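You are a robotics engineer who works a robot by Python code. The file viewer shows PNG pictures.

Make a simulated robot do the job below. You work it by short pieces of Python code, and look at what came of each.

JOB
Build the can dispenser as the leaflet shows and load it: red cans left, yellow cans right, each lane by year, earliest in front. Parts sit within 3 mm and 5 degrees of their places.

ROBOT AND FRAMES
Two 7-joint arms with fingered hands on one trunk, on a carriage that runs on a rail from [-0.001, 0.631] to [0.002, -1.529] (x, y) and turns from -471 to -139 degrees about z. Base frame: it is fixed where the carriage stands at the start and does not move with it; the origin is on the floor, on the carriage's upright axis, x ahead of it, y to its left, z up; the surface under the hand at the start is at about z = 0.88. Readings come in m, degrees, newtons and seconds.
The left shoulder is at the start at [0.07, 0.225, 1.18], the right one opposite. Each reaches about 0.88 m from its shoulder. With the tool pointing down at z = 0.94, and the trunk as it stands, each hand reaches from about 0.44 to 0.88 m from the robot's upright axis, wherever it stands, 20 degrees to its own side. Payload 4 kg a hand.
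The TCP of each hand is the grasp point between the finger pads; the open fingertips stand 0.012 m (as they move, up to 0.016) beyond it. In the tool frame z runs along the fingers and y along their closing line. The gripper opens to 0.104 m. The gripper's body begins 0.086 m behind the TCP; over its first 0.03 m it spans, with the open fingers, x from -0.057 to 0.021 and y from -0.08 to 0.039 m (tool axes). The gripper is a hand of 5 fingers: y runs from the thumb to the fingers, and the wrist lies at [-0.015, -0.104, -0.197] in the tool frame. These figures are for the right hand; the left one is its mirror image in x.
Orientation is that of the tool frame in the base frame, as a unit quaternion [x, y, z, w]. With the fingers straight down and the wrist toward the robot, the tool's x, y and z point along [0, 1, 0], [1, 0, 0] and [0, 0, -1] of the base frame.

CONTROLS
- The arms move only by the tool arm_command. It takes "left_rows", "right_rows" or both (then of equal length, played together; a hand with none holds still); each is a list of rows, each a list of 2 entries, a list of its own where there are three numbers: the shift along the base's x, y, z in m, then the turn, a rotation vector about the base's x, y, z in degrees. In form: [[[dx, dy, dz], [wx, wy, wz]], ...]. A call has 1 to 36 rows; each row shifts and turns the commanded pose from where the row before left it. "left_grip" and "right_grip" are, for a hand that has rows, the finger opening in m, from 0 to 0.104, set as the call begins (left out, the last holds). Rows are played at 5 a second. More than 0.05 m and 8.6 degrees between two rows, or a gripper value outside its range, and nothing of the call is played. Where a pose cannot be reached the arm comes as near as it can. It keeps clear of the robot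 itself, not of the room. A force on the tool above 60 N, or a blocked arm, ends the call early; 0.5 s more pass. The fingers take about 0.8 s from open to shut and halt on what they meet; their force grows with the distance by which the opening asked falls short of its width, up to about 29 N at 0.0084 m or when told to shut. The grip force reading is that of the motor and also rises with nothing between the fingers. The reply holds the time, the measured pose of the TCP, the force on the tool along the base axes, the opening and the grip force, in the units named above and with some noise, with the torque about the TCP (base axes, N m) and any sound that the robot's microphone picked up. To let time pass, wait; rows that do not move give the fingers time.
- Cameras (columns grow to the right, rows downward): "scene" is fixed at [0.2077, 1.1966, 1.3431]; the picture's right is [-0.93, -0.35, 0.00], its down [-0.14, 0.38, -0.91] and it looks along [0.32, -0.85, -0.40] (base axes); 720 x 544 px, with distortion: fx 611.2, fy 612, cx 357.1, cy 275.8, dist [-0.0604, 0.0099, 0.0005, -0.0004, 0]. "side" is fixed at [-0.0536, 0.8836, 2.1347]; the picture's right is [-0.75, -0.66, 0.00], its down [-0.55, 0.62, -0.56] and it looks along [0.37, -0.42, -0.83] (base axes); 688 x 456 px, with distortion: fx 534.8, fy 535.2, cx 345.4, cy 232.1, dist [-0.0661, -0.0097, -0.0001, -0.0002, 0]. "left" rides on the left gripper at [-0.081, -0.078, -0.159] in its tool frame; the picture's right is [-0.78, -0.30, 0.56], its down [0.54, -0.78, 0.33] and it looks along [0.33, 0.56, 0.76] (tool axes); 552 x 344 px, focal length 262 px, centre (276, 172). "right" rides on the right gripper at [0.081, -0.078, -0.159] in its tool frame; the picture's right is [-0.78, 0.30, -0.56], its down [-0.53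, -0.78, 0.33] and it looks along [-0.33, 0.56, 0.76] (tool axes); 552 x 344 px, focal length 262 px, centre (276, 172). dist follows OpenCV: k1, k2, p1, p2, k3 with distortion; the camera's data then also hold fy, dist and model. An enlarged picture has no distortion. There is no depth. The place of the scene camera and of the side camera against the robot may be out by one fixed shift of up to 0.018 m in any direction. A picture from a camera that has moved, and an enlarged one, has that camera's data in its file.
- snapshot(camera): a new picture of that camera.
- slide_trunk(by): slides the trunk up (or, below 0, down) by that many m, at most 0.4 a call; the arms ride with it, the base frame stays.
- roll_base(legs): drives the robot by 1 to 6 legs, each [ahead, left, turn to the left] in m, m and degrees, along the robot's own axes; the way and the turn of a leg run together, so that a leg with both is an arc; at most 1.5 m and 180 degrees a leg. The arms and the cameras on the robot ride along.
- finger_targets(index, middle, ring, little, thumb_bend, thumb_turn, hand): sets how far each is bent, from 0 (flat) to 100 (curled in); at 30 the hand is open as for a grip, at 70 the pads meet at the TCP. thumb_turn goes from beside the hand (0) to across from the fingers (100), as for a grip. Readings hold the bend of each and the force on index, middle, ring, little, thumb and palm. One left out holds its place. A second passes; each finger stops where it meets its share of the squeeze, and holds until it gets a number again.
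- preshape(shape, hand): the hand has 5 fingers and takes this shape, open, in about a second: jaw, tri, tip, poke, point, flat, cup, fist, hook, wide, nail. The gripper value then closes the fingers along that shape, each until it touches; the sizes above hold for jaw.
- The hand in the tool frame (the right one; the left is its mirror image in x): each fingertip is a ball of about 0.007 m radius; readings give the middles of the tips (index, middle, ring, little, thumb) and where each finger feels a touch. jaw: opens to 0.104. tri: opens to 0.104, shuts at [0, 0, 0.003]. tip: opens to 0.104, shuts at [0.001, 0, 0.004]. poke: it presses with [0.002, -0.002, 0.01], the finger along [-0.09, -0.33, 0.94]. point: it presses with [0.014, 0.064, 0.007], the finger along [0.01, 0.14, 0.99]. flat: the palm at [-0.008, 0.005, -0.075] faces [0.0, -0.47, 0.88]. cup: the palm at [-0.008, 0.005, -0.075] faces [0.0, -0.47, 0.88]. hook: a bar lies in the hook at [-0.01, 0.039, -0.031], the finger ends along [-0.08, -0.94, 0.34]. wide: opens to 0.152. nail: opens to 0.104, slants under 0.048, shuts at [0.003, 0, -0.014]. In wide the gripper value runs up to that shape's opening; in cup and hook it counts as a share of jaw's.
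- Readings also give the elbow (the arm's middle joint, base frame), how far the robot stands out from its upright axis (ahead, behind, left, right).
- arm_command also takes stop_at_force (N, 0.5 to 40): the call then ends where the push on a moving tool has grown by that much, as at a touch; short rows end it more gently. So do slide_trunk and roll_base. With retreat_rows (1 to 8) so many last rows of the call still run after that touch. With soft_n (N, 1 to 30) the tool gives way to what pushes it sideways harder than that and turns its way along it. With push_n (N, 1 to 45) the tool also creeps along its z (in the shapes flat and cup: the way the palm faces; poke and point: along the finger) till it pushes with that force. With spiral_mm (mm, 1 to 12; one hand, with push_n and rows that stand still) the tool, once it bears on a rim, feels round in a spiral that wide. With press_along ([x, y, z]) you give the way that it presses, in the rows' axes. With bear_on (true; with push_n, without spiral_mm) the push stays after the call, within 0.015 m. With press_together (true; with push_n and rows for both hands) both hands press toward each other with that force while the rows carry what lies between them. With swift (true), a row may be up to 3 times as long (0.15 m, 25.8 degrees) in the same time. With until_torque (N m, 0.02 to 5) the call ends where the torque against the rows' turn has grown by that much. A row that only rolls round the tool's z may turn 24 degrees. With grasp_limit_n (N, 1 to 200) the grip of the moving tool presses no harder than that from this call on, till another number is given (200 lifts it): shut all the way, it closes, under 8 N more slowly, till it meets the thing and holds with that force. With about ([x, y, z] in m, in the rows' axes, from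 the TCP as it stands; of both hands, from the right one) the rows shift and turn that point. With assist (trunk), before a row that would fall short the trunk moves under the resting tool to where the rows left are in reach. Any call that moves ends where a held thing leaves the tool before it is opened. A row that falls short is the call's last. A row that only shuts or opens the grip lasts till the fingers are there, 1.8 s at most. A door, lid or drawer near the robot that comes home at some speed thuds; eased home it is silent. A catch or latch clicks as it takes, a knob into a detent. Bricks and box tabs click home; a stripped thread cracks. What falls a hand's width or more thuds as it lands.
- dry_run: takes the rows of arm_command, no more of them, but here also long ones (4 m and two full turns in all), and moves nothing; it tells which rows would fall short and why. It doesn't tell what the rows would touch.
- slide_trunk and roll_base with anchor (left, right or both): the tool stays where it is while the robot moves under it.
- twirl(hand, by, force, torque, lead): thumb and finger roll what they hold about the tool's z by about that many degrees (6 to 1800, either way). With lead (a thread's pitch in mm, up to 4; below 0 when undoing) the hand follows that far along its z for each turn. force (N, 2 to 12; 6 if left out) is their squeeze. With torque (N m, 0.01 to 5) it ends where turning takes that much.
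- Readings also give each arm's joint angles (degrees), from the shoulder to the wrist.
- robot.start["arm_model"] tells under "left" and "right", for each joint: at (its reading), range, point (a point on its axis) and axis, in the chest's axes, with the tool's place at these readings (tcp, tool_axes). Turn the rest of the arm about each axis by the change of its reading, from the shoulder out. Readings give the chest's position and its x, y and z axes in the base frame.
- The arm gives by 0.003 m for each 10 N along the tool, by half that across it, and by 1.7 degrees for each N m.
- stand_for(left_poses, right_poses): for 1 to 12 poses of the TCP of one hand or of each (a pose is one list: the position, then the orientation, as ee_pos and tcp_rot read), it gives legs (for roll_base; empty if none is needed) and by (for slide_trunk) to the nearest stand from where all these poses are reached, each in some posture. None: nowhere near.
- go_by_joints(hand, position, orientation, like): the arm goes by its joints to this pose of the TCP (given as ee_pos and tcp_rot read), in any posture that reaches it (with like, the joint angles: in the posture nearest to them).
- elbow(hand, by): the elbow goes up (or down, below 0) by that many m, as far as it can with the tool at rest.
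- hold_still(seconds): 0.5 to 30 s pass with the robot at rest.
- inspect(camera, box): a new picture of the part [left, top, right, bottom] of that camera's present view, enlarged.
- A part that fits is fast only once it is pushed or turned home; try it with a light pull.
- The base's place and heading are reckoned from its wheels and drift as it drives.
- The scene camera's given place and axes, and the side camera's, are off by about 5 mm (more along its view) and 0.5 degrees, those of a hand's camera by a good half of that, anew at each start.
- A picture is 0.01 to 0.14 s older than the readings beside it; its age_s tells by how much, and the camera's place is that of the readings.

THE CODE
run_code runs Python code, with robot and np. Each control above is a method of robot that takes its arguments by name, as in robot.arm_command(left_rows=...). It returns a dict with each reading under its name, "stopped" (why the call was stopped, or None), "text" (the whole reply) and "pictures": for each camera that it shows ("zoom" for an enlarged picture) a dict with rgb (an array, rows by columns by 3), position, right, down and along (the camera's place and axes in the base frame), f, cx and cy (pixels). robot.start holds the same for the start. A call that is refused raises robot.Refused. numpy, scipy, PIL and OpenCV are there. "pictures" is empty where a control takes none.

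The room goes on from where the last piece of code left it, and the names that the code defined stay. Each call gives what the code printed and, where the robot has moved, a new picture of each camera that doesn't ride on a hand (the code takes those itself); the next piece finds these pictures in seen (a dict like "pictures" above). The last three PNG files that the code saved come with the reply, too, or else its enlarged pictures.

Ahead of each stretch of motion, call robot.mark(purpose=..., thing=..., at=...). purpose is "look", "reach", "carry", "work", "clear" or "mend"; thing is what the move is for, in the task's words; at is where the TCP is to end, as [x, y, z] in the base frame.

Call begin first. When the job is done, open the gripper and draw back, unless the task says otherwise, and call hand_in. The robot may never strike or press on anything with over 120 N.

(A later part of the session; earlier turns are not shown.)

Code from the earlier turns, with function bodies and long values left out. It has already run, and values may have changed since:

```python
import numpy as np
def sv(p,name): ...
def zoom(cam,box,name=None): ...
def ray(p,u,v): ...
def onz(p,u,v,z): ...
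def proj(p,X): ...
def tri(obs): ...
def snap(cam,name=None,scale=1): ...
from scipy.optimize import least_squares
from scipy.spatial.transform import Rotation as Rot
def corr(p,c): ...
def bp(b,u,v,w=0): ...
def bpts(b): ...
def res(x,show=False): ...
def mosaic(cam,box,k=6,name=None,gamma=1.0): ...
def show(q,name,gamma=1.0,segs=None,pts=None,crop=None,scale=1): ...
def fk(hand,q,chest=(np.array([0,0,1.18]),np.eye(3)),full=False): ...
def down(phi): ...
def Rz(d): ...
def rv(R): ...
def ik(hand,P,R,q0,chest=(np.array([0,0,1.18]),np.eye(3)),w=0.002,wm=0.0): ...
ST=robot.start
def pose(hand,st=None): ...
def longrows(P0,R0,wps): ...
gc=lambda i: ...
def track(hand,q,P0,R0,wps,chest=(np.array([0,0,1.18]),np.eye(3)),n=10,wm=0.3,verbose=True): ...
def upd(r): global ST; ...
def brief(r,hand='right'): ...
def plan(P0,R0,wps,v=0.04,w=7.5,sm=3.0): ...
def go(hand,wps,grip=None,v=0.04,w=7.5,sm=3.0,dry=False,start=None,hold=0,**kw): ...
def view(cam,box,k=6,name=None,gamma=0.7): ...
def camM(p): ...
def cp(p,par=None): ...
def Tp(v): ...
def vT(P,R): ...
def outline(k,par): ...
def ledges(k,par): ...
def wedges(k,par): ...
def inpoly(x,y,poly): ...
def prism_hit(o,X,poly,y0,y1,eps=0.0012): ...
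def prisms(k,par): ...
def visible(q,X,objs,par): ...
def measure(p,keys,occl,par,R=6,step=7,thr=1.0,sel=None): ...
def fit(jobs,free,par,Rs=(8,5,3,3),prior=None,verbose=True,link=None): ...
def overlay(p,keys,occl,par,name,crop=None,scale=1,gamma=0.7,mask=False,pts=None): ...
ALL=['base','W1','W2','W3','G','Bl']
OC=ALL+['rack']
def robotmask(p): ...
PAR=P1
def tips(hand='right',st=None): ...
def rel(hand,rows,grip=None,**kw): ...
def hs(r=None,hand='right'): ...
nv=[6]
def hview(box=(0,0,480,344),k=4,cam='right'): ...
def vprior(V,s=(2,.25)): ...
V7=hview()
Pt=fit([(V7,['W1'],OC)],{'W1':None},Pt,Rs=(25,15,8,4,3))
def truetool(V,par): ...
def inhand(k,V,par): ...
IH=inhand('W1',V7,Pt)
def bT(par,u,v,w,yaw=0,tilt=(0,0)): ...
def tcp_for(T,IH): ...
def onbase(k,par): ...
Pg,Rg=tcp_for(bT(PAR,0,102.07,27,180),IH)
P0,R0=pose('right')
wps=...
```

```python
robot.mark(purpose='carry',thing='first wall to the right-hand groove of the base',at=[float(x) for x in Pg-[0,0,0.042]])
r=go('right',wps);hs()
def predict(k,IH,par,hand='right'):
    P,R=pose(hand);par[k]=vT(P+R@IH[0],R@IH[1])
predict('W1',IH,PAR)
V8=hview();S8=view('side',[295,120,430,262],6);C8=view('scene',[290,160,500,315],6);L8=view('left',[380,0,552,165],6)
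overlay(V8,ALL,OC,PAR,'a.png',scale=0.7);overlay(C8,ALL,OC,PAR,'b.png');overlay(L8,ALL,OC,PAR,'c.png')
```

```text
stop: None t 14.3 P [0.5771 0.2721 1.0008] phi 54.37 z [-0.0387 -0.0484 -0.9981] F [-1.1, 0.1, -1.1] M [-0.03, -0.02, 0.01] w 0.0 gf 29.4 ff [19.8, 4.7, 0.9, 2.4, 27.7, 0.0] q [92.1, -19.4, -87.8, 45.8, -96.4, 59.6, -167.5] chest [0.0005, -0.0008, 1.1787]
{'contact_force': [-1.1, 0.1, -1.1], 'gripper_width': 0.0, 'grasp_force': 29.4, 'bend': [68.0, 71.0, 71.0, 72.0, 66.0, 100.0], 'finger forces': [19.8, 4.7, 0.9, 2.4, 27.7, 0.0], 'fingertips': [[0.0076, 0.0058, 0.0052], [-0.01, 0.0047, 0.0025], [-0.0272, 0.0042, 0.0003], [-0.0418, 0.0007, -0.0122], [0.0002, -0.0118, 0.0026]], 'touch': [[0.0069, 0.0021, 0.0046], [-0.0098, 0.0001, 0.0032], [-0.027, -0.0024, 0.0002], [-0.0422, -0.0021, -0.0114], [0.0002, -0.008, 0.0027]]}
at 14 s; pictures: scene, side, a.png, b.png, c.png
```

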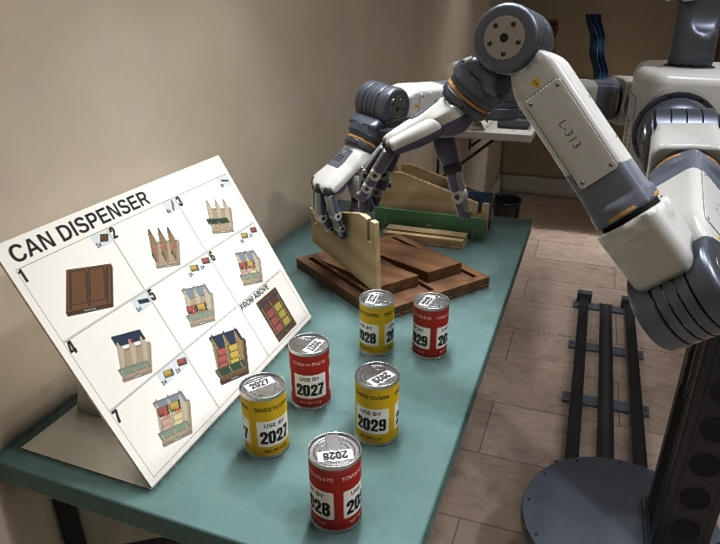

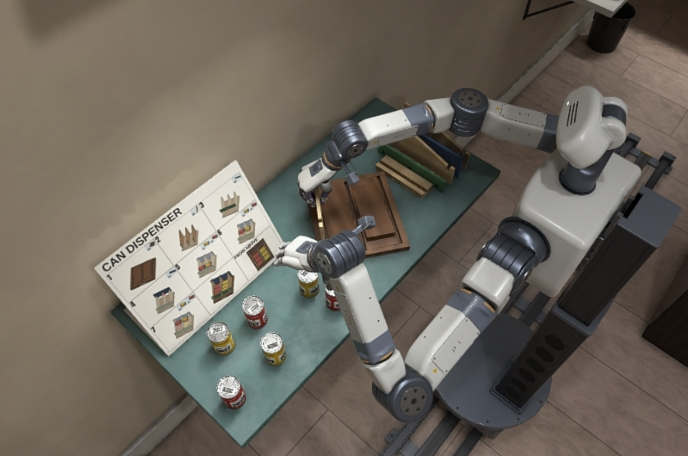

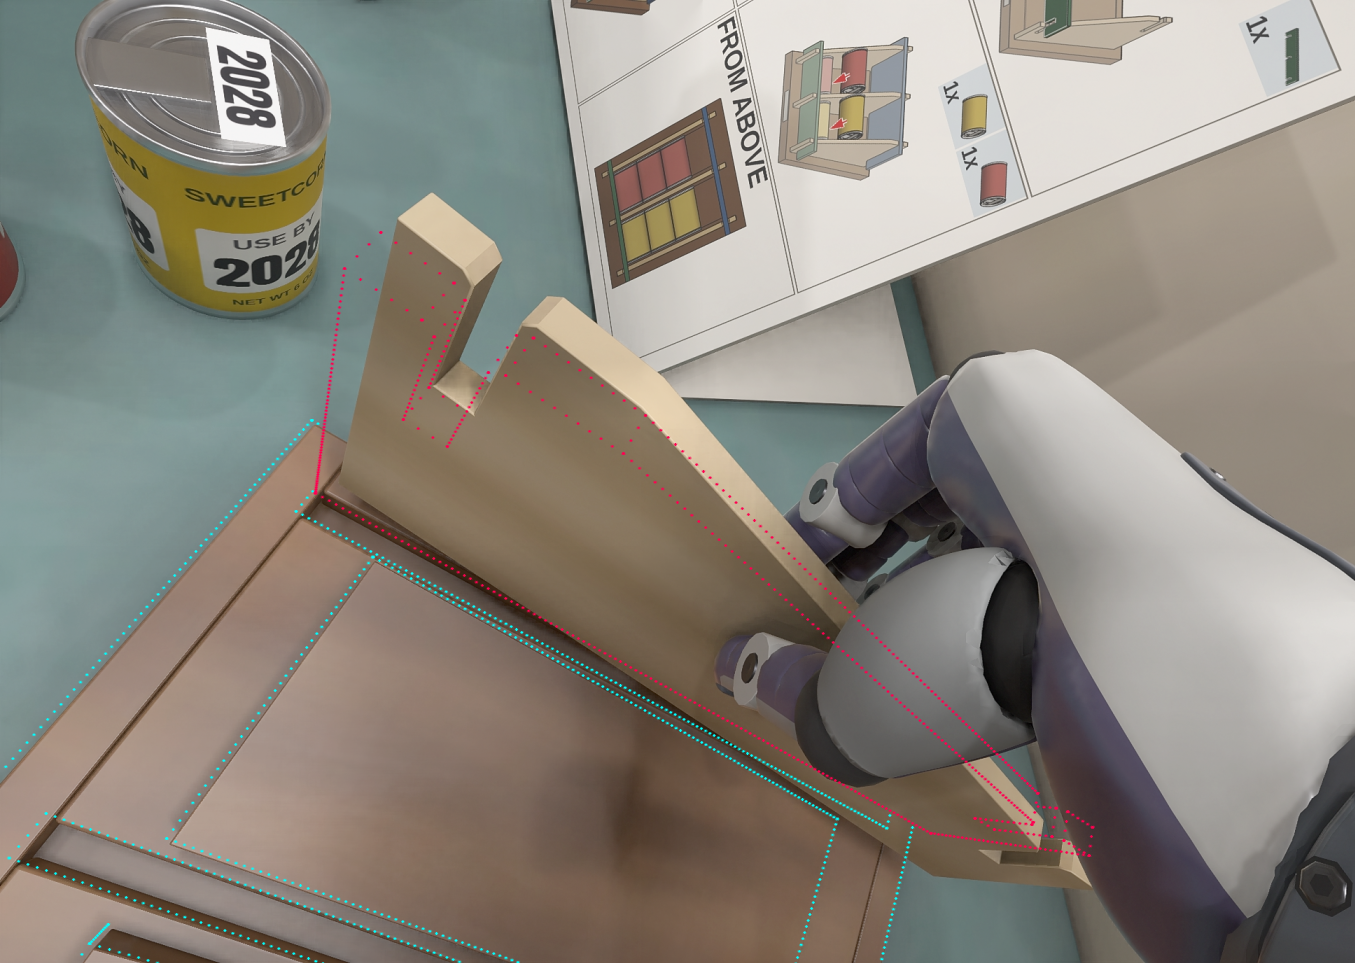

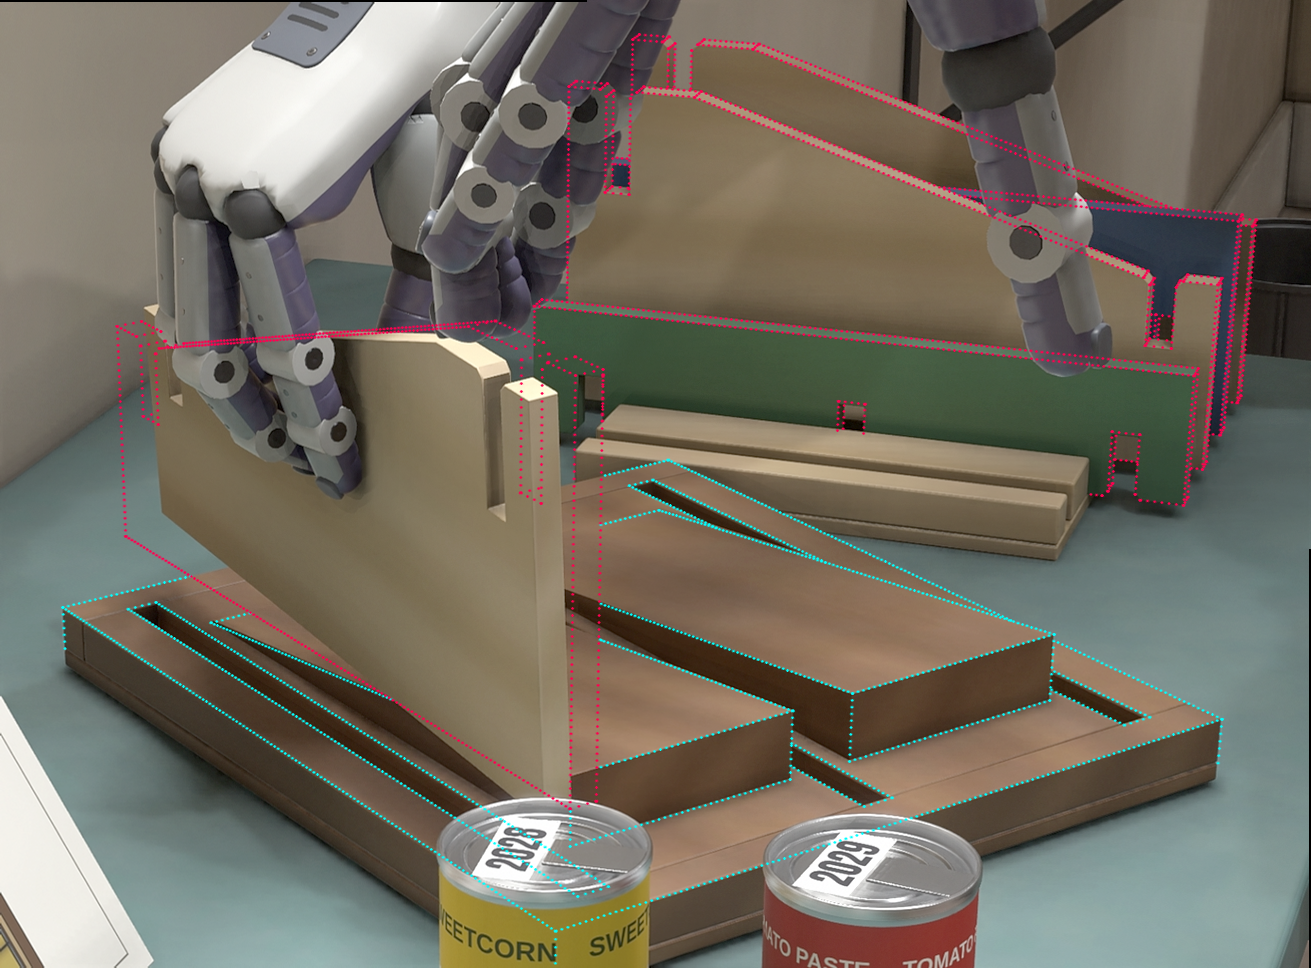

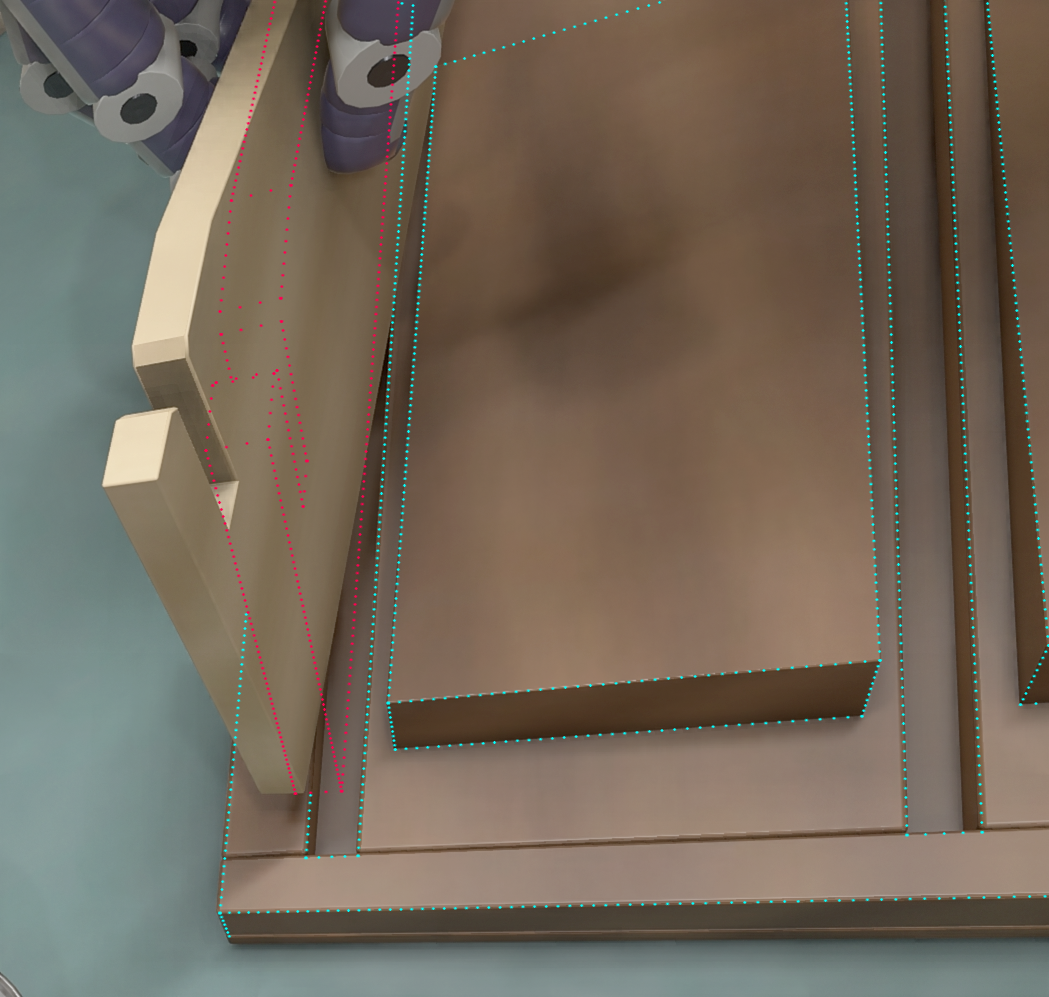

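```python
def pfit(k,obs,par):
    par={a:np.array(b) for a,b in par.items()}
    def f(x):
        P,R=Tp(x);return np.concatenate([proj(cp(p,par),P+R@np.array(X))[0]-np.array(uv) for p,X,uv in obs])
    s=least_squares(f,par[k]);par[k]=s.x;print('pfit',s.x,np.abs(s.fun).max().round(1));return par
l_,t_,H_=0.125,0.0044,0.1246
Pt=fit([(V8,['base'],OC)],{'v_V8':None},PAR,Rs=(14,8,4,3),prior=vprior(V8))
Pt=pfit('W1',[(V8,(l_,t_,0),np.array((341,484))/.7),(V8,(l_,t_,H_),np.array((397,221))/.7),(V8,(-l_,t_,0),np.array((935,876))/.7),(C8,(-l_,-t_,0),(161,511)),(C8,(l_,-t_,H_),(524,401)),(L8,(l_,-t_,H_),(104,487)),(L8,(l_,t_,0),(302,792))],Pt)
L8['id']='L8';Pt['v_L8']=np.zeros(6)
KK=['base','W1']
Pt=fit([(V8,KK,OC),(C8,ALL,OC),(S8,KK,OC),(L8,KK,OC)],{'W1':None,'v_V8':None,'v_L8':None},Pt,Rs=(8,5,3),prior={**vprior(V8),**vprior(L8,(.5,.05))})
def rep(k,par):
    p,r=onbase(k,par);e=Rot.from_matrix(r).as_euler('xyz',degrees=True)
    print(k,'on base',p.round(2),'roll,pitch,yaw',e.round(2),'ends',(p+r@[125,0,0]).round(2),(p+r@[-125,0,0]).round(2))
rep('W1',Pt)
overlay(V8,KK,OC,Pt,'a.png',scale=0.7,mask=True);overlay(S8,KK,OC,Pt,'b.png');overlay(L8,KK,OC,Pt,'c.png')
```

```text
right:561pts med 0.39
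v_V8 [-1.62  0.44  0.35  0.28 -0.25 -0.25] +- [0.54 0.7  0.24 0.16 0.12 0.05]
pfit [583.3761 257.9789 927.6089   3.2233   2.0712 138.6454] 3.3
right:1150pts med 0.27  scene:1749pts med 0.40  side:669pts med 0.42  left:1245pts med 0.46
W1 [582.52 258.21 927.89   3.72   1.83 138.86] +- [0.07 0.08 0.1  0.04 0.05 0.03]
v_V8 [-0.44  1.97  0.65 -0.12  0.05 -0.12] +- [0.18 0.32 0.12 0.07 0.04 0.03]
v_L8 [-0.04 -0.33 -0.49  0.01 -0.02  0.02] +- [0.23 0.22 0.24 0.03 0.03 0.02]
W1 on base [ 3.88 98.66 26.11] roll,pitch,yaw [  3.72   1.83 174.85] ends [-120.55  109.86   22.12] [128.31  87.45  30.1 ]
at 14 s; pictures: a.png, b.png, c.png
```

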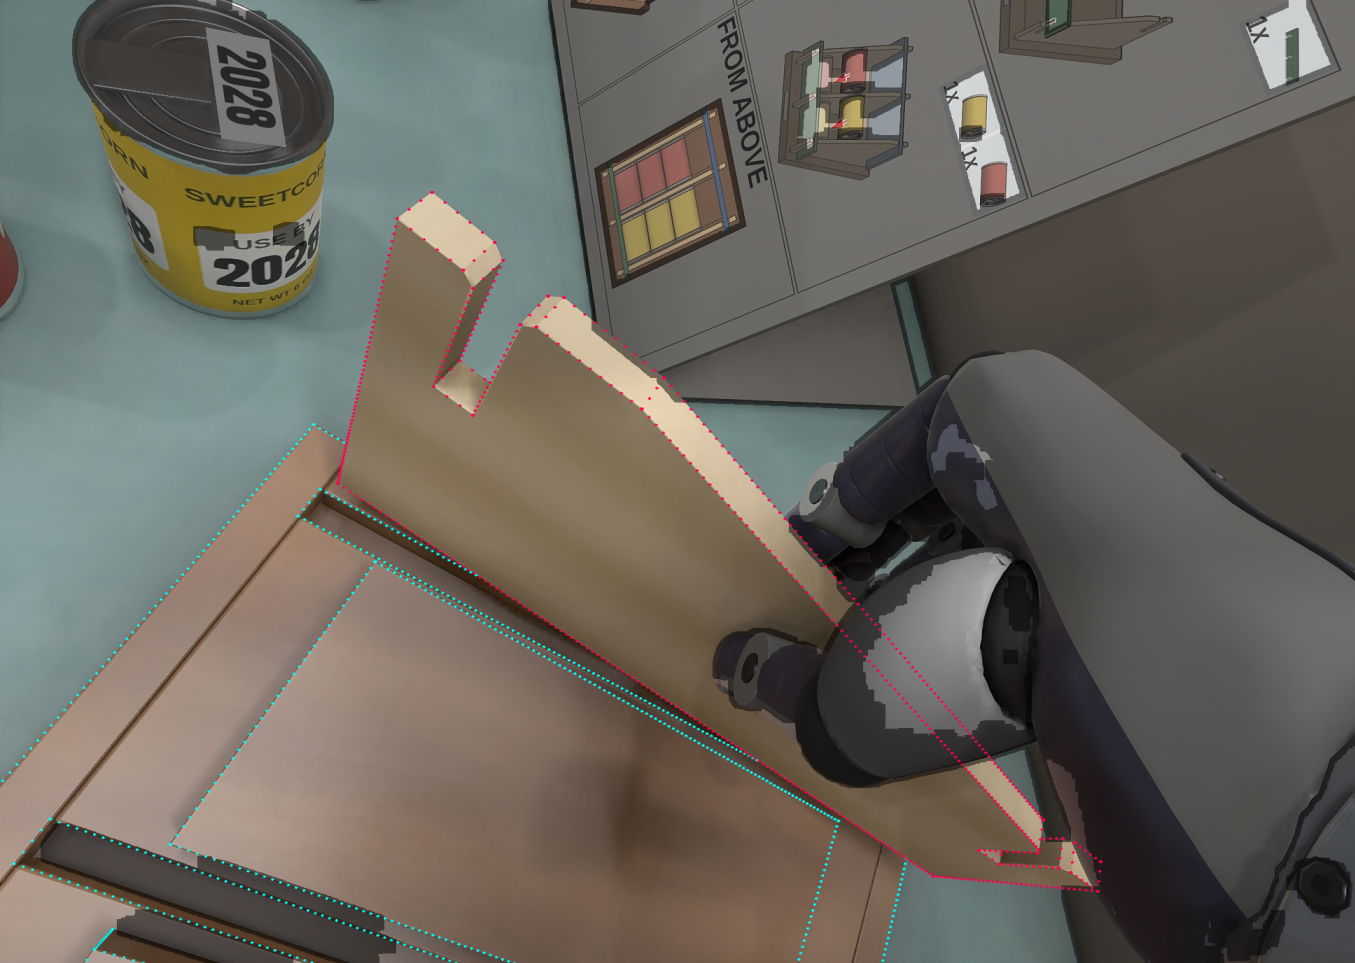

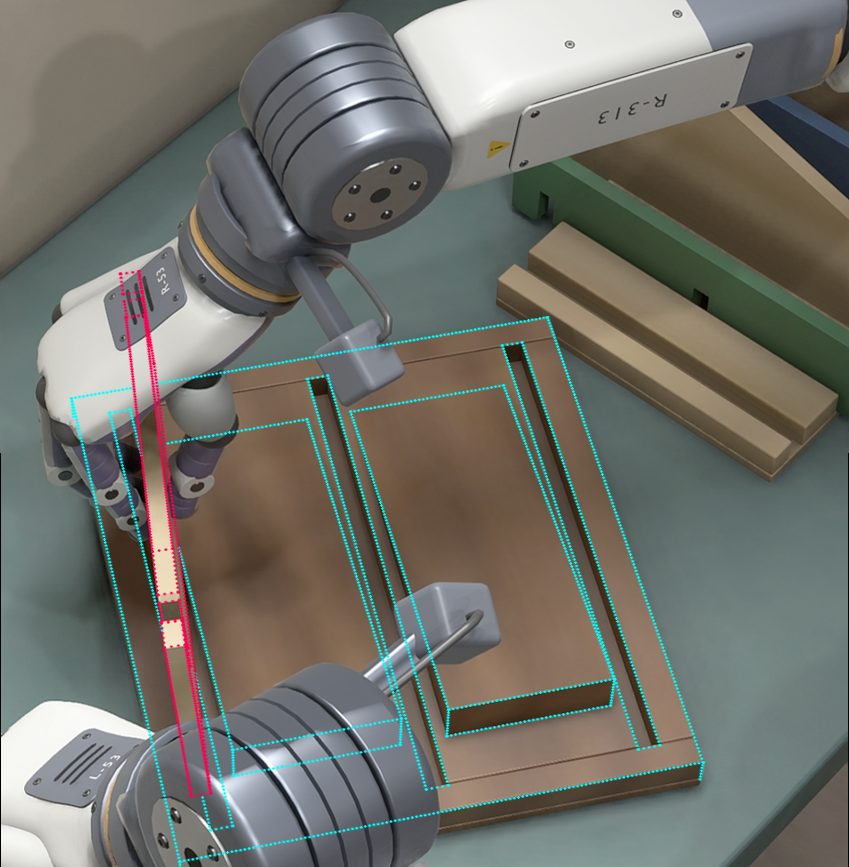

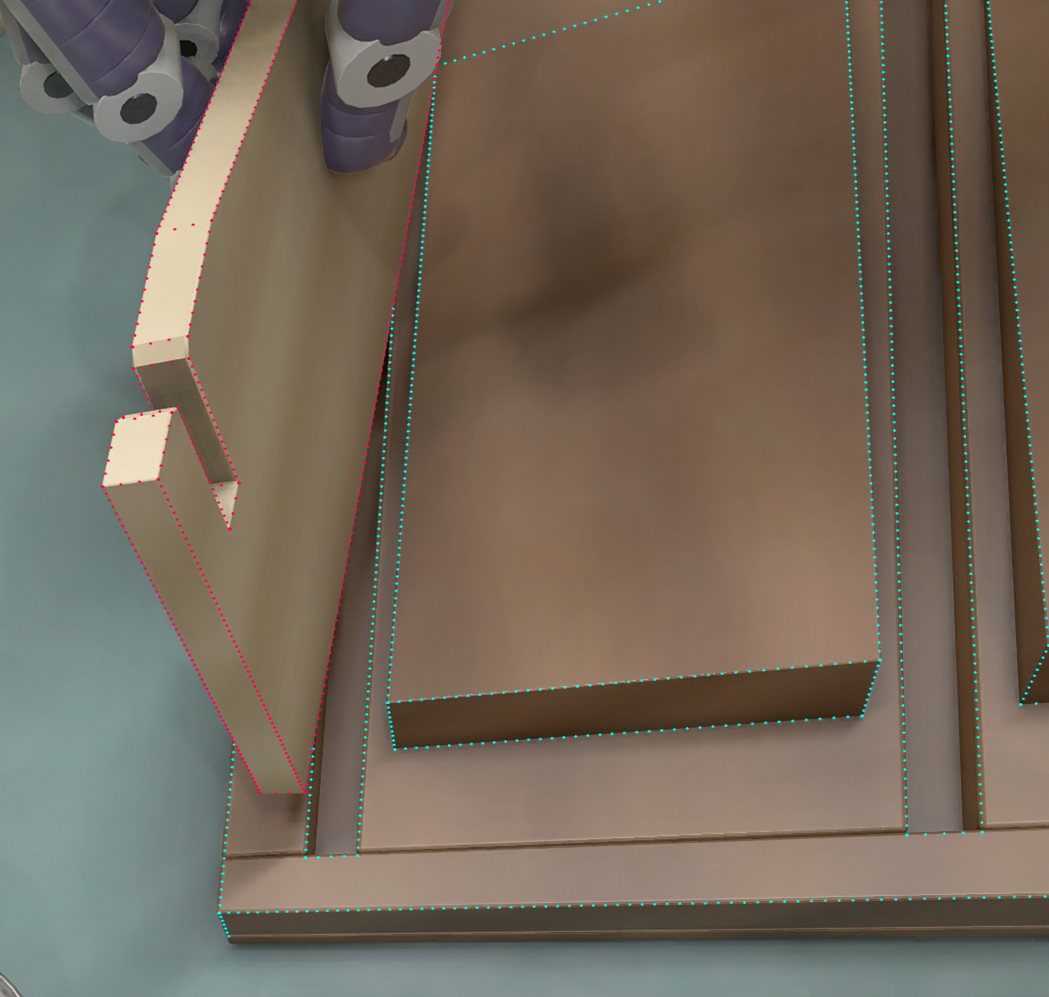

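```python
PAR=Pt
def move_part(k,T,V,par,hand='right'):
    """tool goal (in the readings' terms) that brings part k to pose T"""
    IHk=inhand(k,V,par);Pn,Rn=tcp_for(T,IHk);Pv,Rv=truetool(V,par);P0,R0=pose(hand)
    return P0+(Pn-Pv),Rn@Rv.T@R0
T1=bT(PAR,0,102.07,8.5,180,(0,2.3))
Pn,Rn=move_part('W1',T1,V8,PAR);P0,R0=pose('right');print(Pn-P0,rv(Rn@R0.T))
print(robot.dry_run(right_rows=longrows(P0,R0,[(Pn,Rn),(Pn-[0,0,0.024],Rn)]))['text'])
ch=lambda st=None:(np.array((st or ST)['chest position']),np.array((st or ST)['chest axes']).T)
print(fk('right',ST['right_joint angles'],ch())[0],P0)
_=track('right',np.array(ST['right_joint angles']),P0,R0,[(Pn,Rn),(Pn-[0,0,0.024],Rn)],ch())
```

```text
[-0.0058  0.0009 -0.0174] [ 2.6108 -2.6852  5.2791]
every row is in reach
right fingertips at the last pose, as now bent (base frame): [[0.568, 0.282, 0.954], [0.582, 0.272, 0.956], [0.596, 0.263, 0.959], [0.607, 0.253, 0.972], [0.564, 0.263, 0.956]]
[0.5773 0.2719 1.0015] [0.5771 0.2721 1.0008]
[0.571 0.273 0.983] [  91.  -16.  -92.   52.  -95.   53. -169.] 0.0 2.9 elbow [ 0.39 -0.11  1.18]
[0.571 0.273 0.959] [  89.  -16.  -94.   52.  -96.   50. -169.] 0.0 3.1 elbow [ 0.39 -0.11  1.17]
at 14 s; pictures: scene, side
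```

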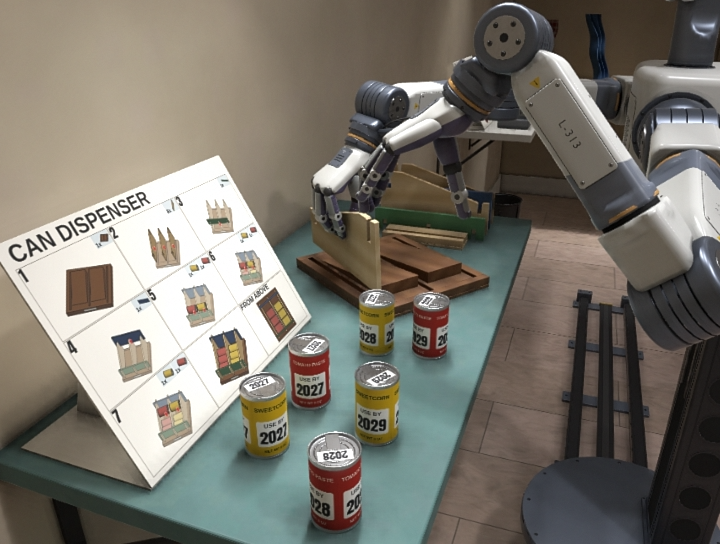

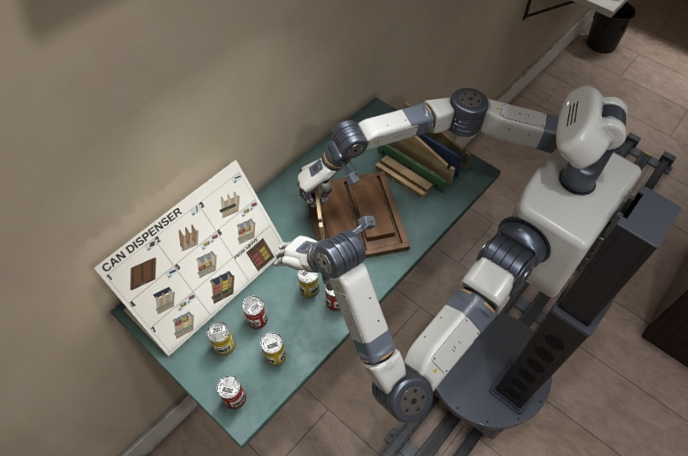

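```python
def locate(k,IHk,keys=None,occl=None,boxes=None,Rs=(14,8,5,3),names=('a.png','b.png','c.png'),extra={},show=('right','left','scene')):
    """pictures from all cameras, then the part's pose"""
    global PAR
    keys=keys or ['base',k];occl=occl or OC
    if IHk is not None: predict(k,IHk,PAR)
    V=hview();S=view('side',[295,110,430,262],6);C=view('scene',[290,160,500,315],6);L=hview([380,0,552,165],6,'left')
    V['hide']=[[(1180,900),(1300,790),(1480,780),(1950,700),(1950,1400),(1700,1400),(1480,1060),(1250,1130),(1140,1080)]]
    C['hide']=[[(430,790),(990,800),(990,980),(430,980)]]
    fixed=[x for x in keys if x!=k]
    Pt=fit([(V,fixed,occl)],{'v_'+V['id']:None},PAR,Rs=(14,8),prior=vprior(V),verbose=False)
    if IHk is not None:
        P,R=truetool(V,Pt);Pt[k]=vT(P+R@IHk[0],R@IHk[1])
    Pt=fit([(V,keys,occl),(C,keys,occl),(S,keys,occl),(L,keys,occl)],{k:None,'v_'+V['id']:None,'v_'+L['id']:None,**extra},Pt,Rs=Rs,prior={**vprior(V),**vprior(L,(.7,.07))})
    PAR=Pt;rep(k,PAR)
    D={'right':V,'left':L,'scene':C,'side':S}
    for n,c in zip(names,show): overlay(D[c],keys,occl,PAR,n,scale=0.6 if c=='right' else 0.8)
    return V,D
IH=inhand('W1',V8,PAR);print(IH)
r=go('right',[(Pn,Rn)],v=0.006,w=2,sm=2,hold=1)
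V9,D9=locate('W1',IH)
```

```text
(array([-0.014 , -0.0042,  0.0738]), array([[ 0.995 ,  0.0957,  0.0283],
       [ 0.0956, -0.9954,  0.0035],
       [ 0.0285, -0.0008, -0.9996]]))
stop: None t 16.2 P [0.5714 0.2723 0.9819] phi 59.62 z [ 0.0086 -0.0065 -0.9999] F [-0.4, -0.6, -2.2] M [-0.02, -0.02, 0.01] w 0.0 gf 29.4 ff [19.4, 4.8, 1.3, 1.8, 27.1, 0.0] q [89.5, -15.9, -88.7, 52.3, -98.2, 54.6, -169.6] chest [0.0006, -0.0012, 1.1787]
right:1216pts med 0.31  scene:889pts med 0.54  side:602pts med 0.38  left:1187pts med 0.50
W1 [581.12 261.43 909.6    0.53   2.43 143.16] +- [0.07 0.07 0.11 0.05 0.05 0.03]
v_V9 [ 0.26  2.45  0.77  0.02  0.02 -0.03] +- [0.18 0.31 0.12 0.07 0.04 0.03]
v_V10 [-0.18 -0.6  -0.54  0.03 -0.04  0.03] +- [0.3  0.28 0.29 0.04 0.04 0.02]
W1 on base [  0.86 100.43   7.82] roll,pitch,yaw [  0.53   2.43 179.15] ends [-124.02  102.29    2.52] [125.73  98.58  13.12]
at 16 s; pictures: scene, side, a.png, b.png, c.png
```

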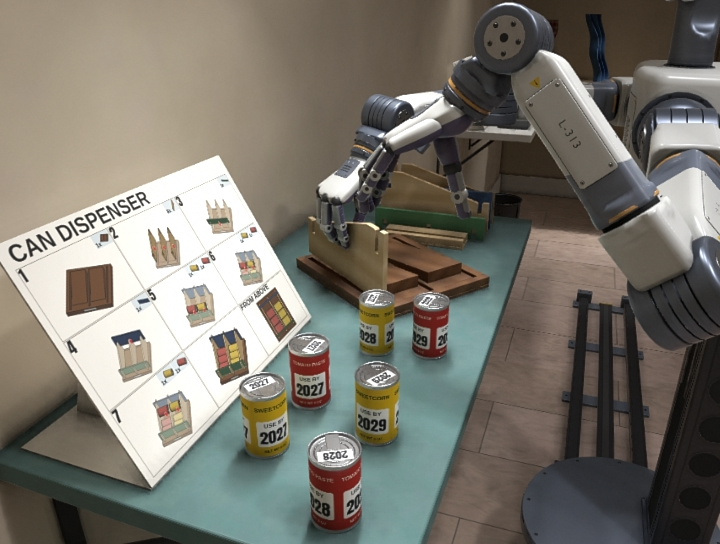

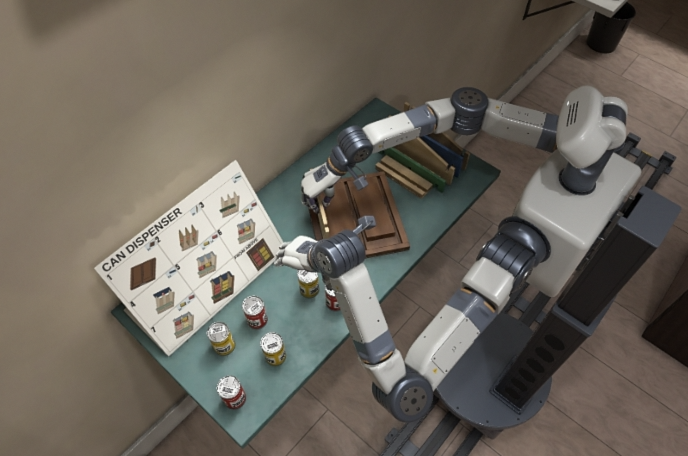

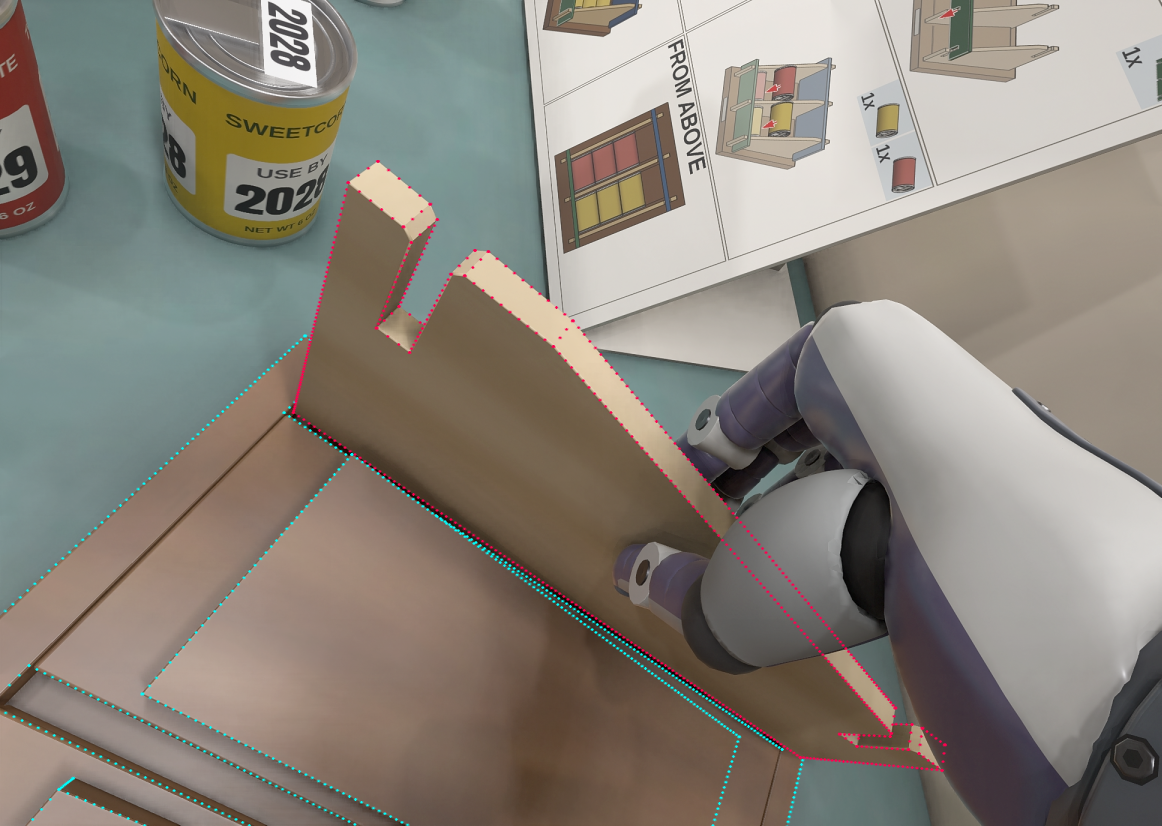

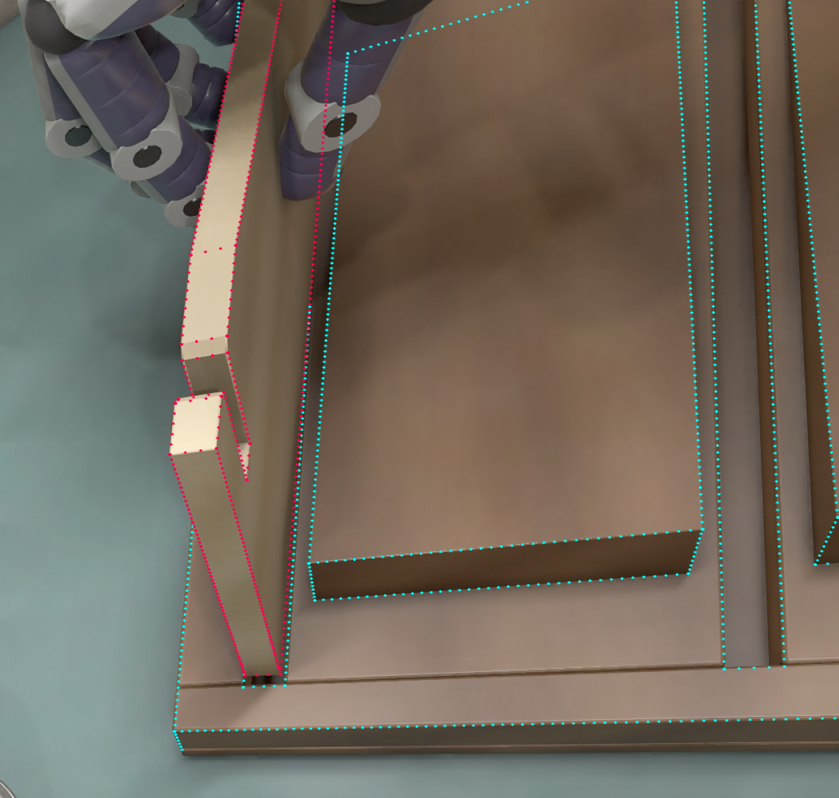

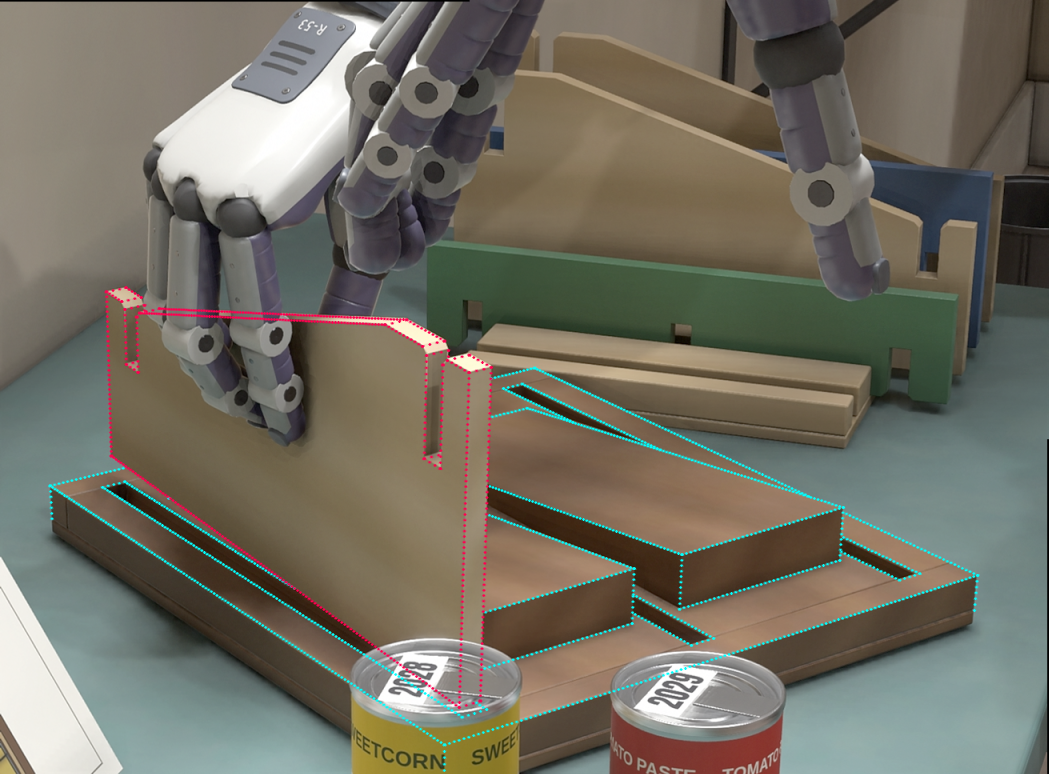

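```python
def corner_pose(par,v,a,u,w,pitch,yaw=180,roll=0):
    """wall pose with its bottom point at local a (mm) placed at (u,v,w) on the base"""
    P,R=bT(par,u,v,w,yaw,(roll,pitch));return P-R@np.array([a/1000,0,0]),R
IH=inhand('W1',V9,PAR);print(IH)
Pa,Ra=move_part('W1',corner_pose(PAR,102.15,125,-124.3,-1.0,2.43,179.4,0.4),V9,PAR)
Pb,Rb=move_part('W1',corner_pose(PAR,102.1,125,-124.7,-4.0,2.43,180.1,0.0),V9,PAR)
r=go('right',[(Pa,Ra),(Pb,Rb)],v=0.0015,w=0.4,sm=1,hold=1,stop_at_force=4)
V10,D10=locate('W1',IH)
```

```text
(array([-0.0142, -0.0066,  0.0732]), array([[ 0.9932,  0.1124,  0.0309],
       [ 0.112 , -0.9936,  0.0128],
       [ 0.0322, -0.0092, -0.9994]]))
stop: None t 18.1 P [0.5702 0.2748 0.9776] phi 60.35 z [ 0.017   0.0017 -0.9999] F [2.5, -1.1, -0.8] M [0.0, -0.03, -0.03] w 0.0 gf 29.1 ff [20.5, 3.5, 2.2, 1.9, 28.2, 0.0] q [88.8, -15.6, -89.0, 52.8, -98.6, 53.4, -170.0] chest [0.0005, -0.0012, 1.1787]
right:1213pts med 0.34  scene:831pts med 0.41  side:592pts med 0.39  left:1186pts med 0.48
W1 [581.52 264.2  903.43  -0.7    2.26 144.55] +- [0.07 0.08 0.1  0.06 0.05 0.03]
v_V11 [ 0.11  2.8   0.3   0.08  0.08 -0.05] +- [0.17 0.3  0.13 0.07 0.04 0.03]
v_V12 [ 0.02 -0.25 -0.45 -0.   -0.01  0.02] +- [0.3  0.27 0.29 0.04 0.04 0.02]
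W1 on base [ -0.45 102.92   1.65] roll,pitch,yaw [  -0.7     2.26 -179.46] ends [-125.34  101.74   -3.28] [124.45 104.09   6.59]
at 18 s; pictures: scene, side, a.png, b.png, c.png
```

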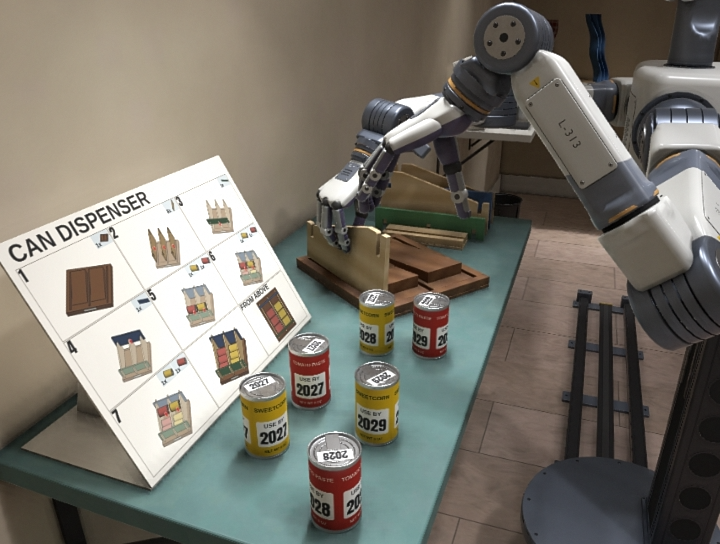

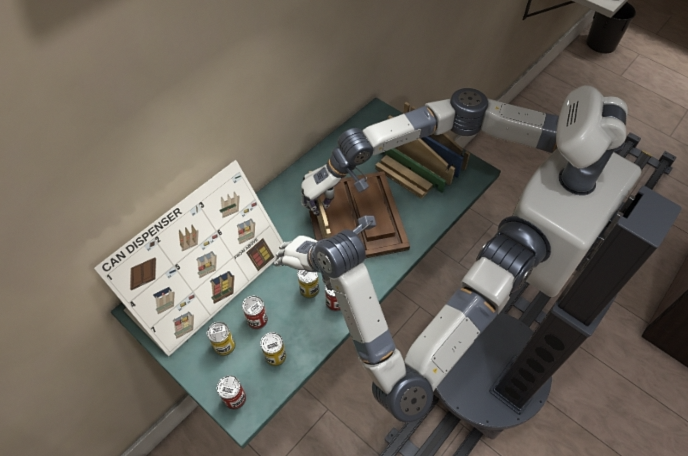

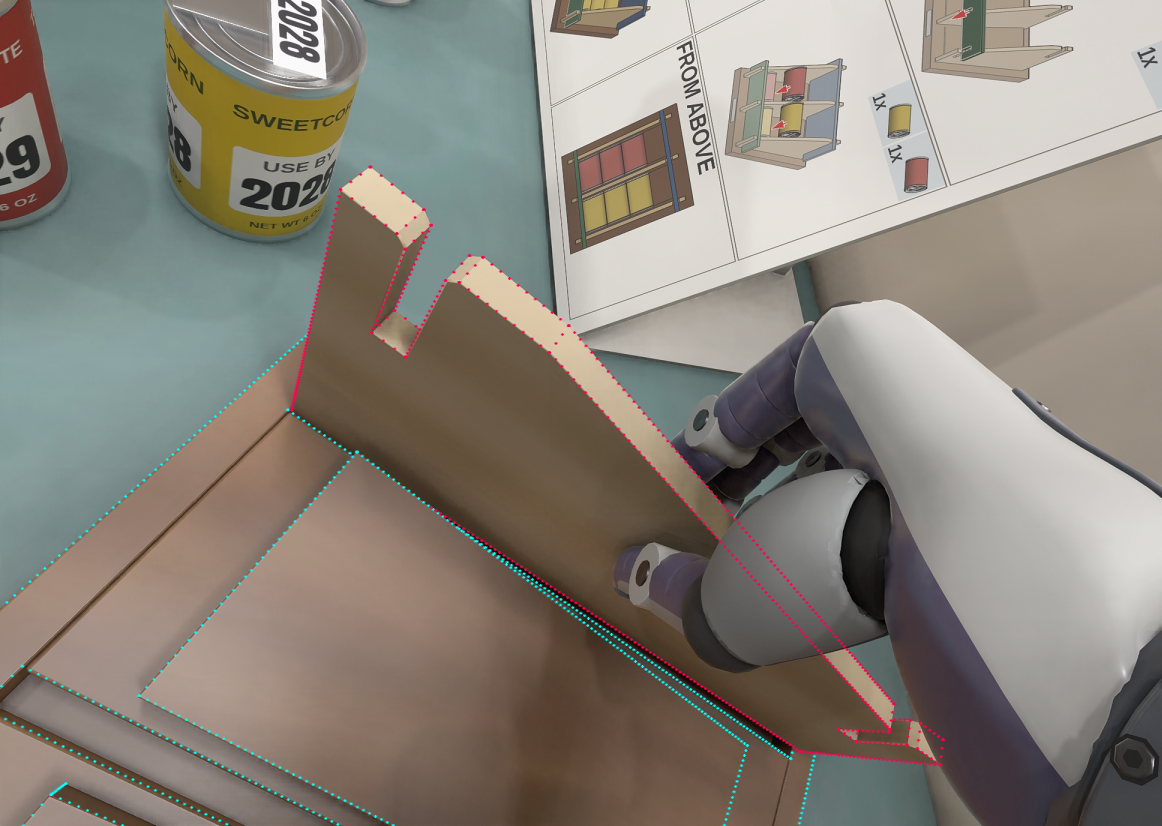

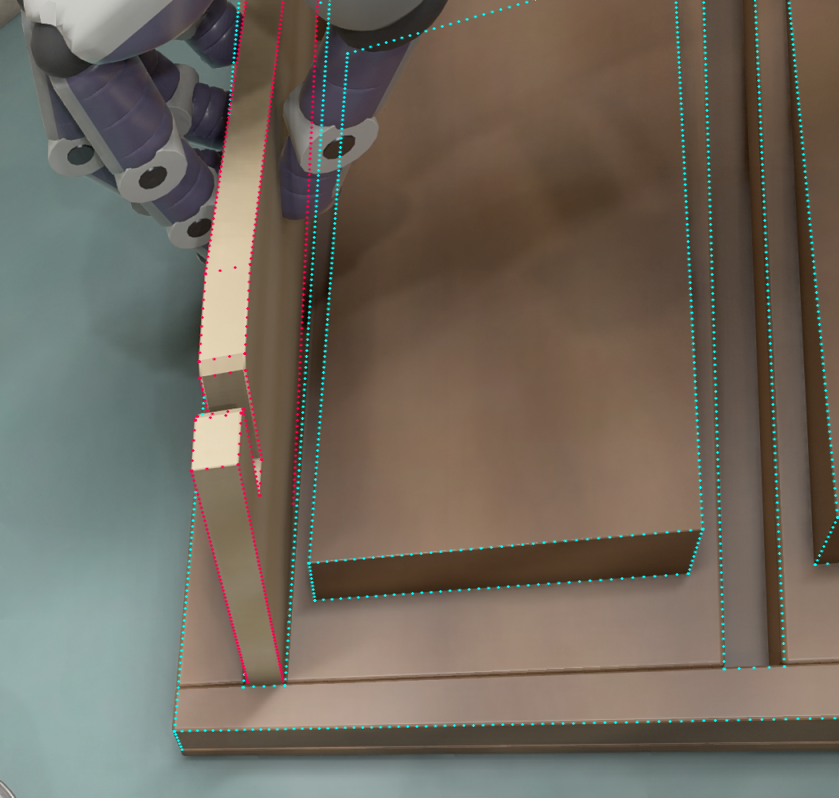

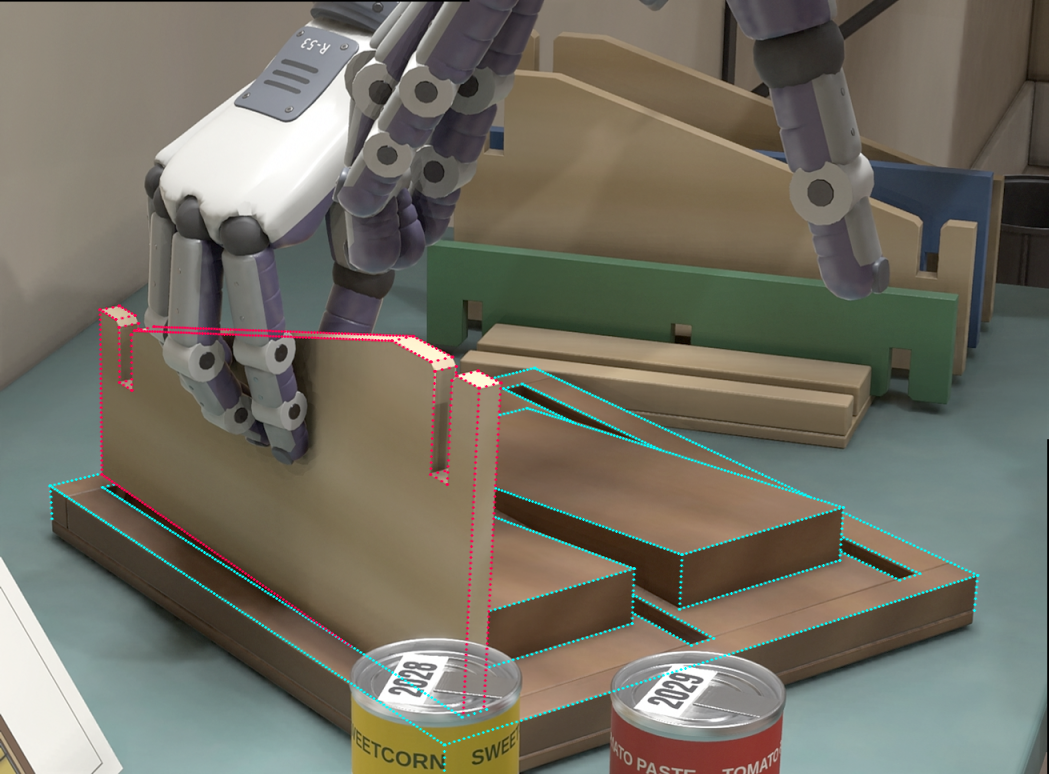

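```python
IH=inhand('W1',V10,PAR);print(IH)
Pa,Ra=move_part('W1',corner_pose(PAR,102.0,125,-124.7,-7,2.2,180.2,-0.4),V10,PAR)
Pb,Rb=move_part('W1',corner_pose(PAR,102.0,125,-124.7,-12,2.0,180.2,-0.2),V10,PAR)
Pc,Rc=move_part('W1',corner_pose(PAR,102.0,125,-124.8,-18,0,180.2,0),V10,PAR)
robot.mark(purpose='work',thing='press the first wall home in its groove',at=[float(x) for x in Pc])
r=go('right',[(Pa,Ra),(Pb,Rb),(Pc,Rc)],v=0.002,w=0.5,sm=1,hold=2,stop_at_force=8);print(r['text'][:300])
V11,D11=locate('W1',IH)
```

```text
(array([-0.0157, -0.0069,  0.0745]), array([[ 0.9946,  0.0997,  0.0284],
       [ 0.0997, -0.995 ,  0.0022],
       [ 0.0285,  0.0007, -0.9996]]))
stop: stopped in row 12 (right hand): the force on the tool changed by as much as was asked; the commanded pose now lies on the row's line, as far along as the tool got t 21.1 P [0.5735 0.2729 0.9613] phi 60.31 z [-0.0192  0.0134 -0.9997] F [-0.5, 0.6, 0.6] M [-0.06, 0.06, -0.03] w 0.0 gf 29.0 ff [19.4, 3.2, 3.1, 2.0, 28.3, 0.0] q [87.5, -16.0, -91.1, 50.0, -94.7, 51.1, -172.7] chest [-0.0009, -0.0001, 1.1833]
clock: 21.1
left_ee_pos: [0.389, 0.4886, 1.1274]
left_tcp_rot: [0.708, 0.707, 0.0, 0.0]
left_contact_force: [-0.4, 0.0, -0.7]
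left_moment: [0.01, -0.01, -0.01]
left_gripper_width: 0.1036
left_grasp_force: 0.1
left_shape: jaw
left_bend: [30.0, 30.0, 30.0, 30.0, 30.0, 97.0]
left_finger forces: [0.0, 0
right:1077pts med 0.32  scene:776pts med 0.45  side:564pts med 0.38  left:1104pts med 0.49
W1 [581.04 263.57 887.39   0.7    0.   143.95] +- [0.08 0.13 0.12 0.08 0.06 0.03]
v_V13 [-0.31  1.26 -0.83  0.06  0.09 -0.16] +- [0.19 0.33 0.12 0.08 0.05 0.03]
v_V14 [ 0.06 -0.2  -0.25  0.01 -0.01  0.  ] +- [0.32 0.29 0.3  0.05 0.05 0.03]
W1 on base [ -0.46 102.12 -14.38] roll,pitch,yaw [  0.7    0.   179.94] ends [-125.46  102.25  -14.38] [124.54 101.99 -14.38]
at 21 s; pictures: scene, side, a.png, b.png, c.png
```

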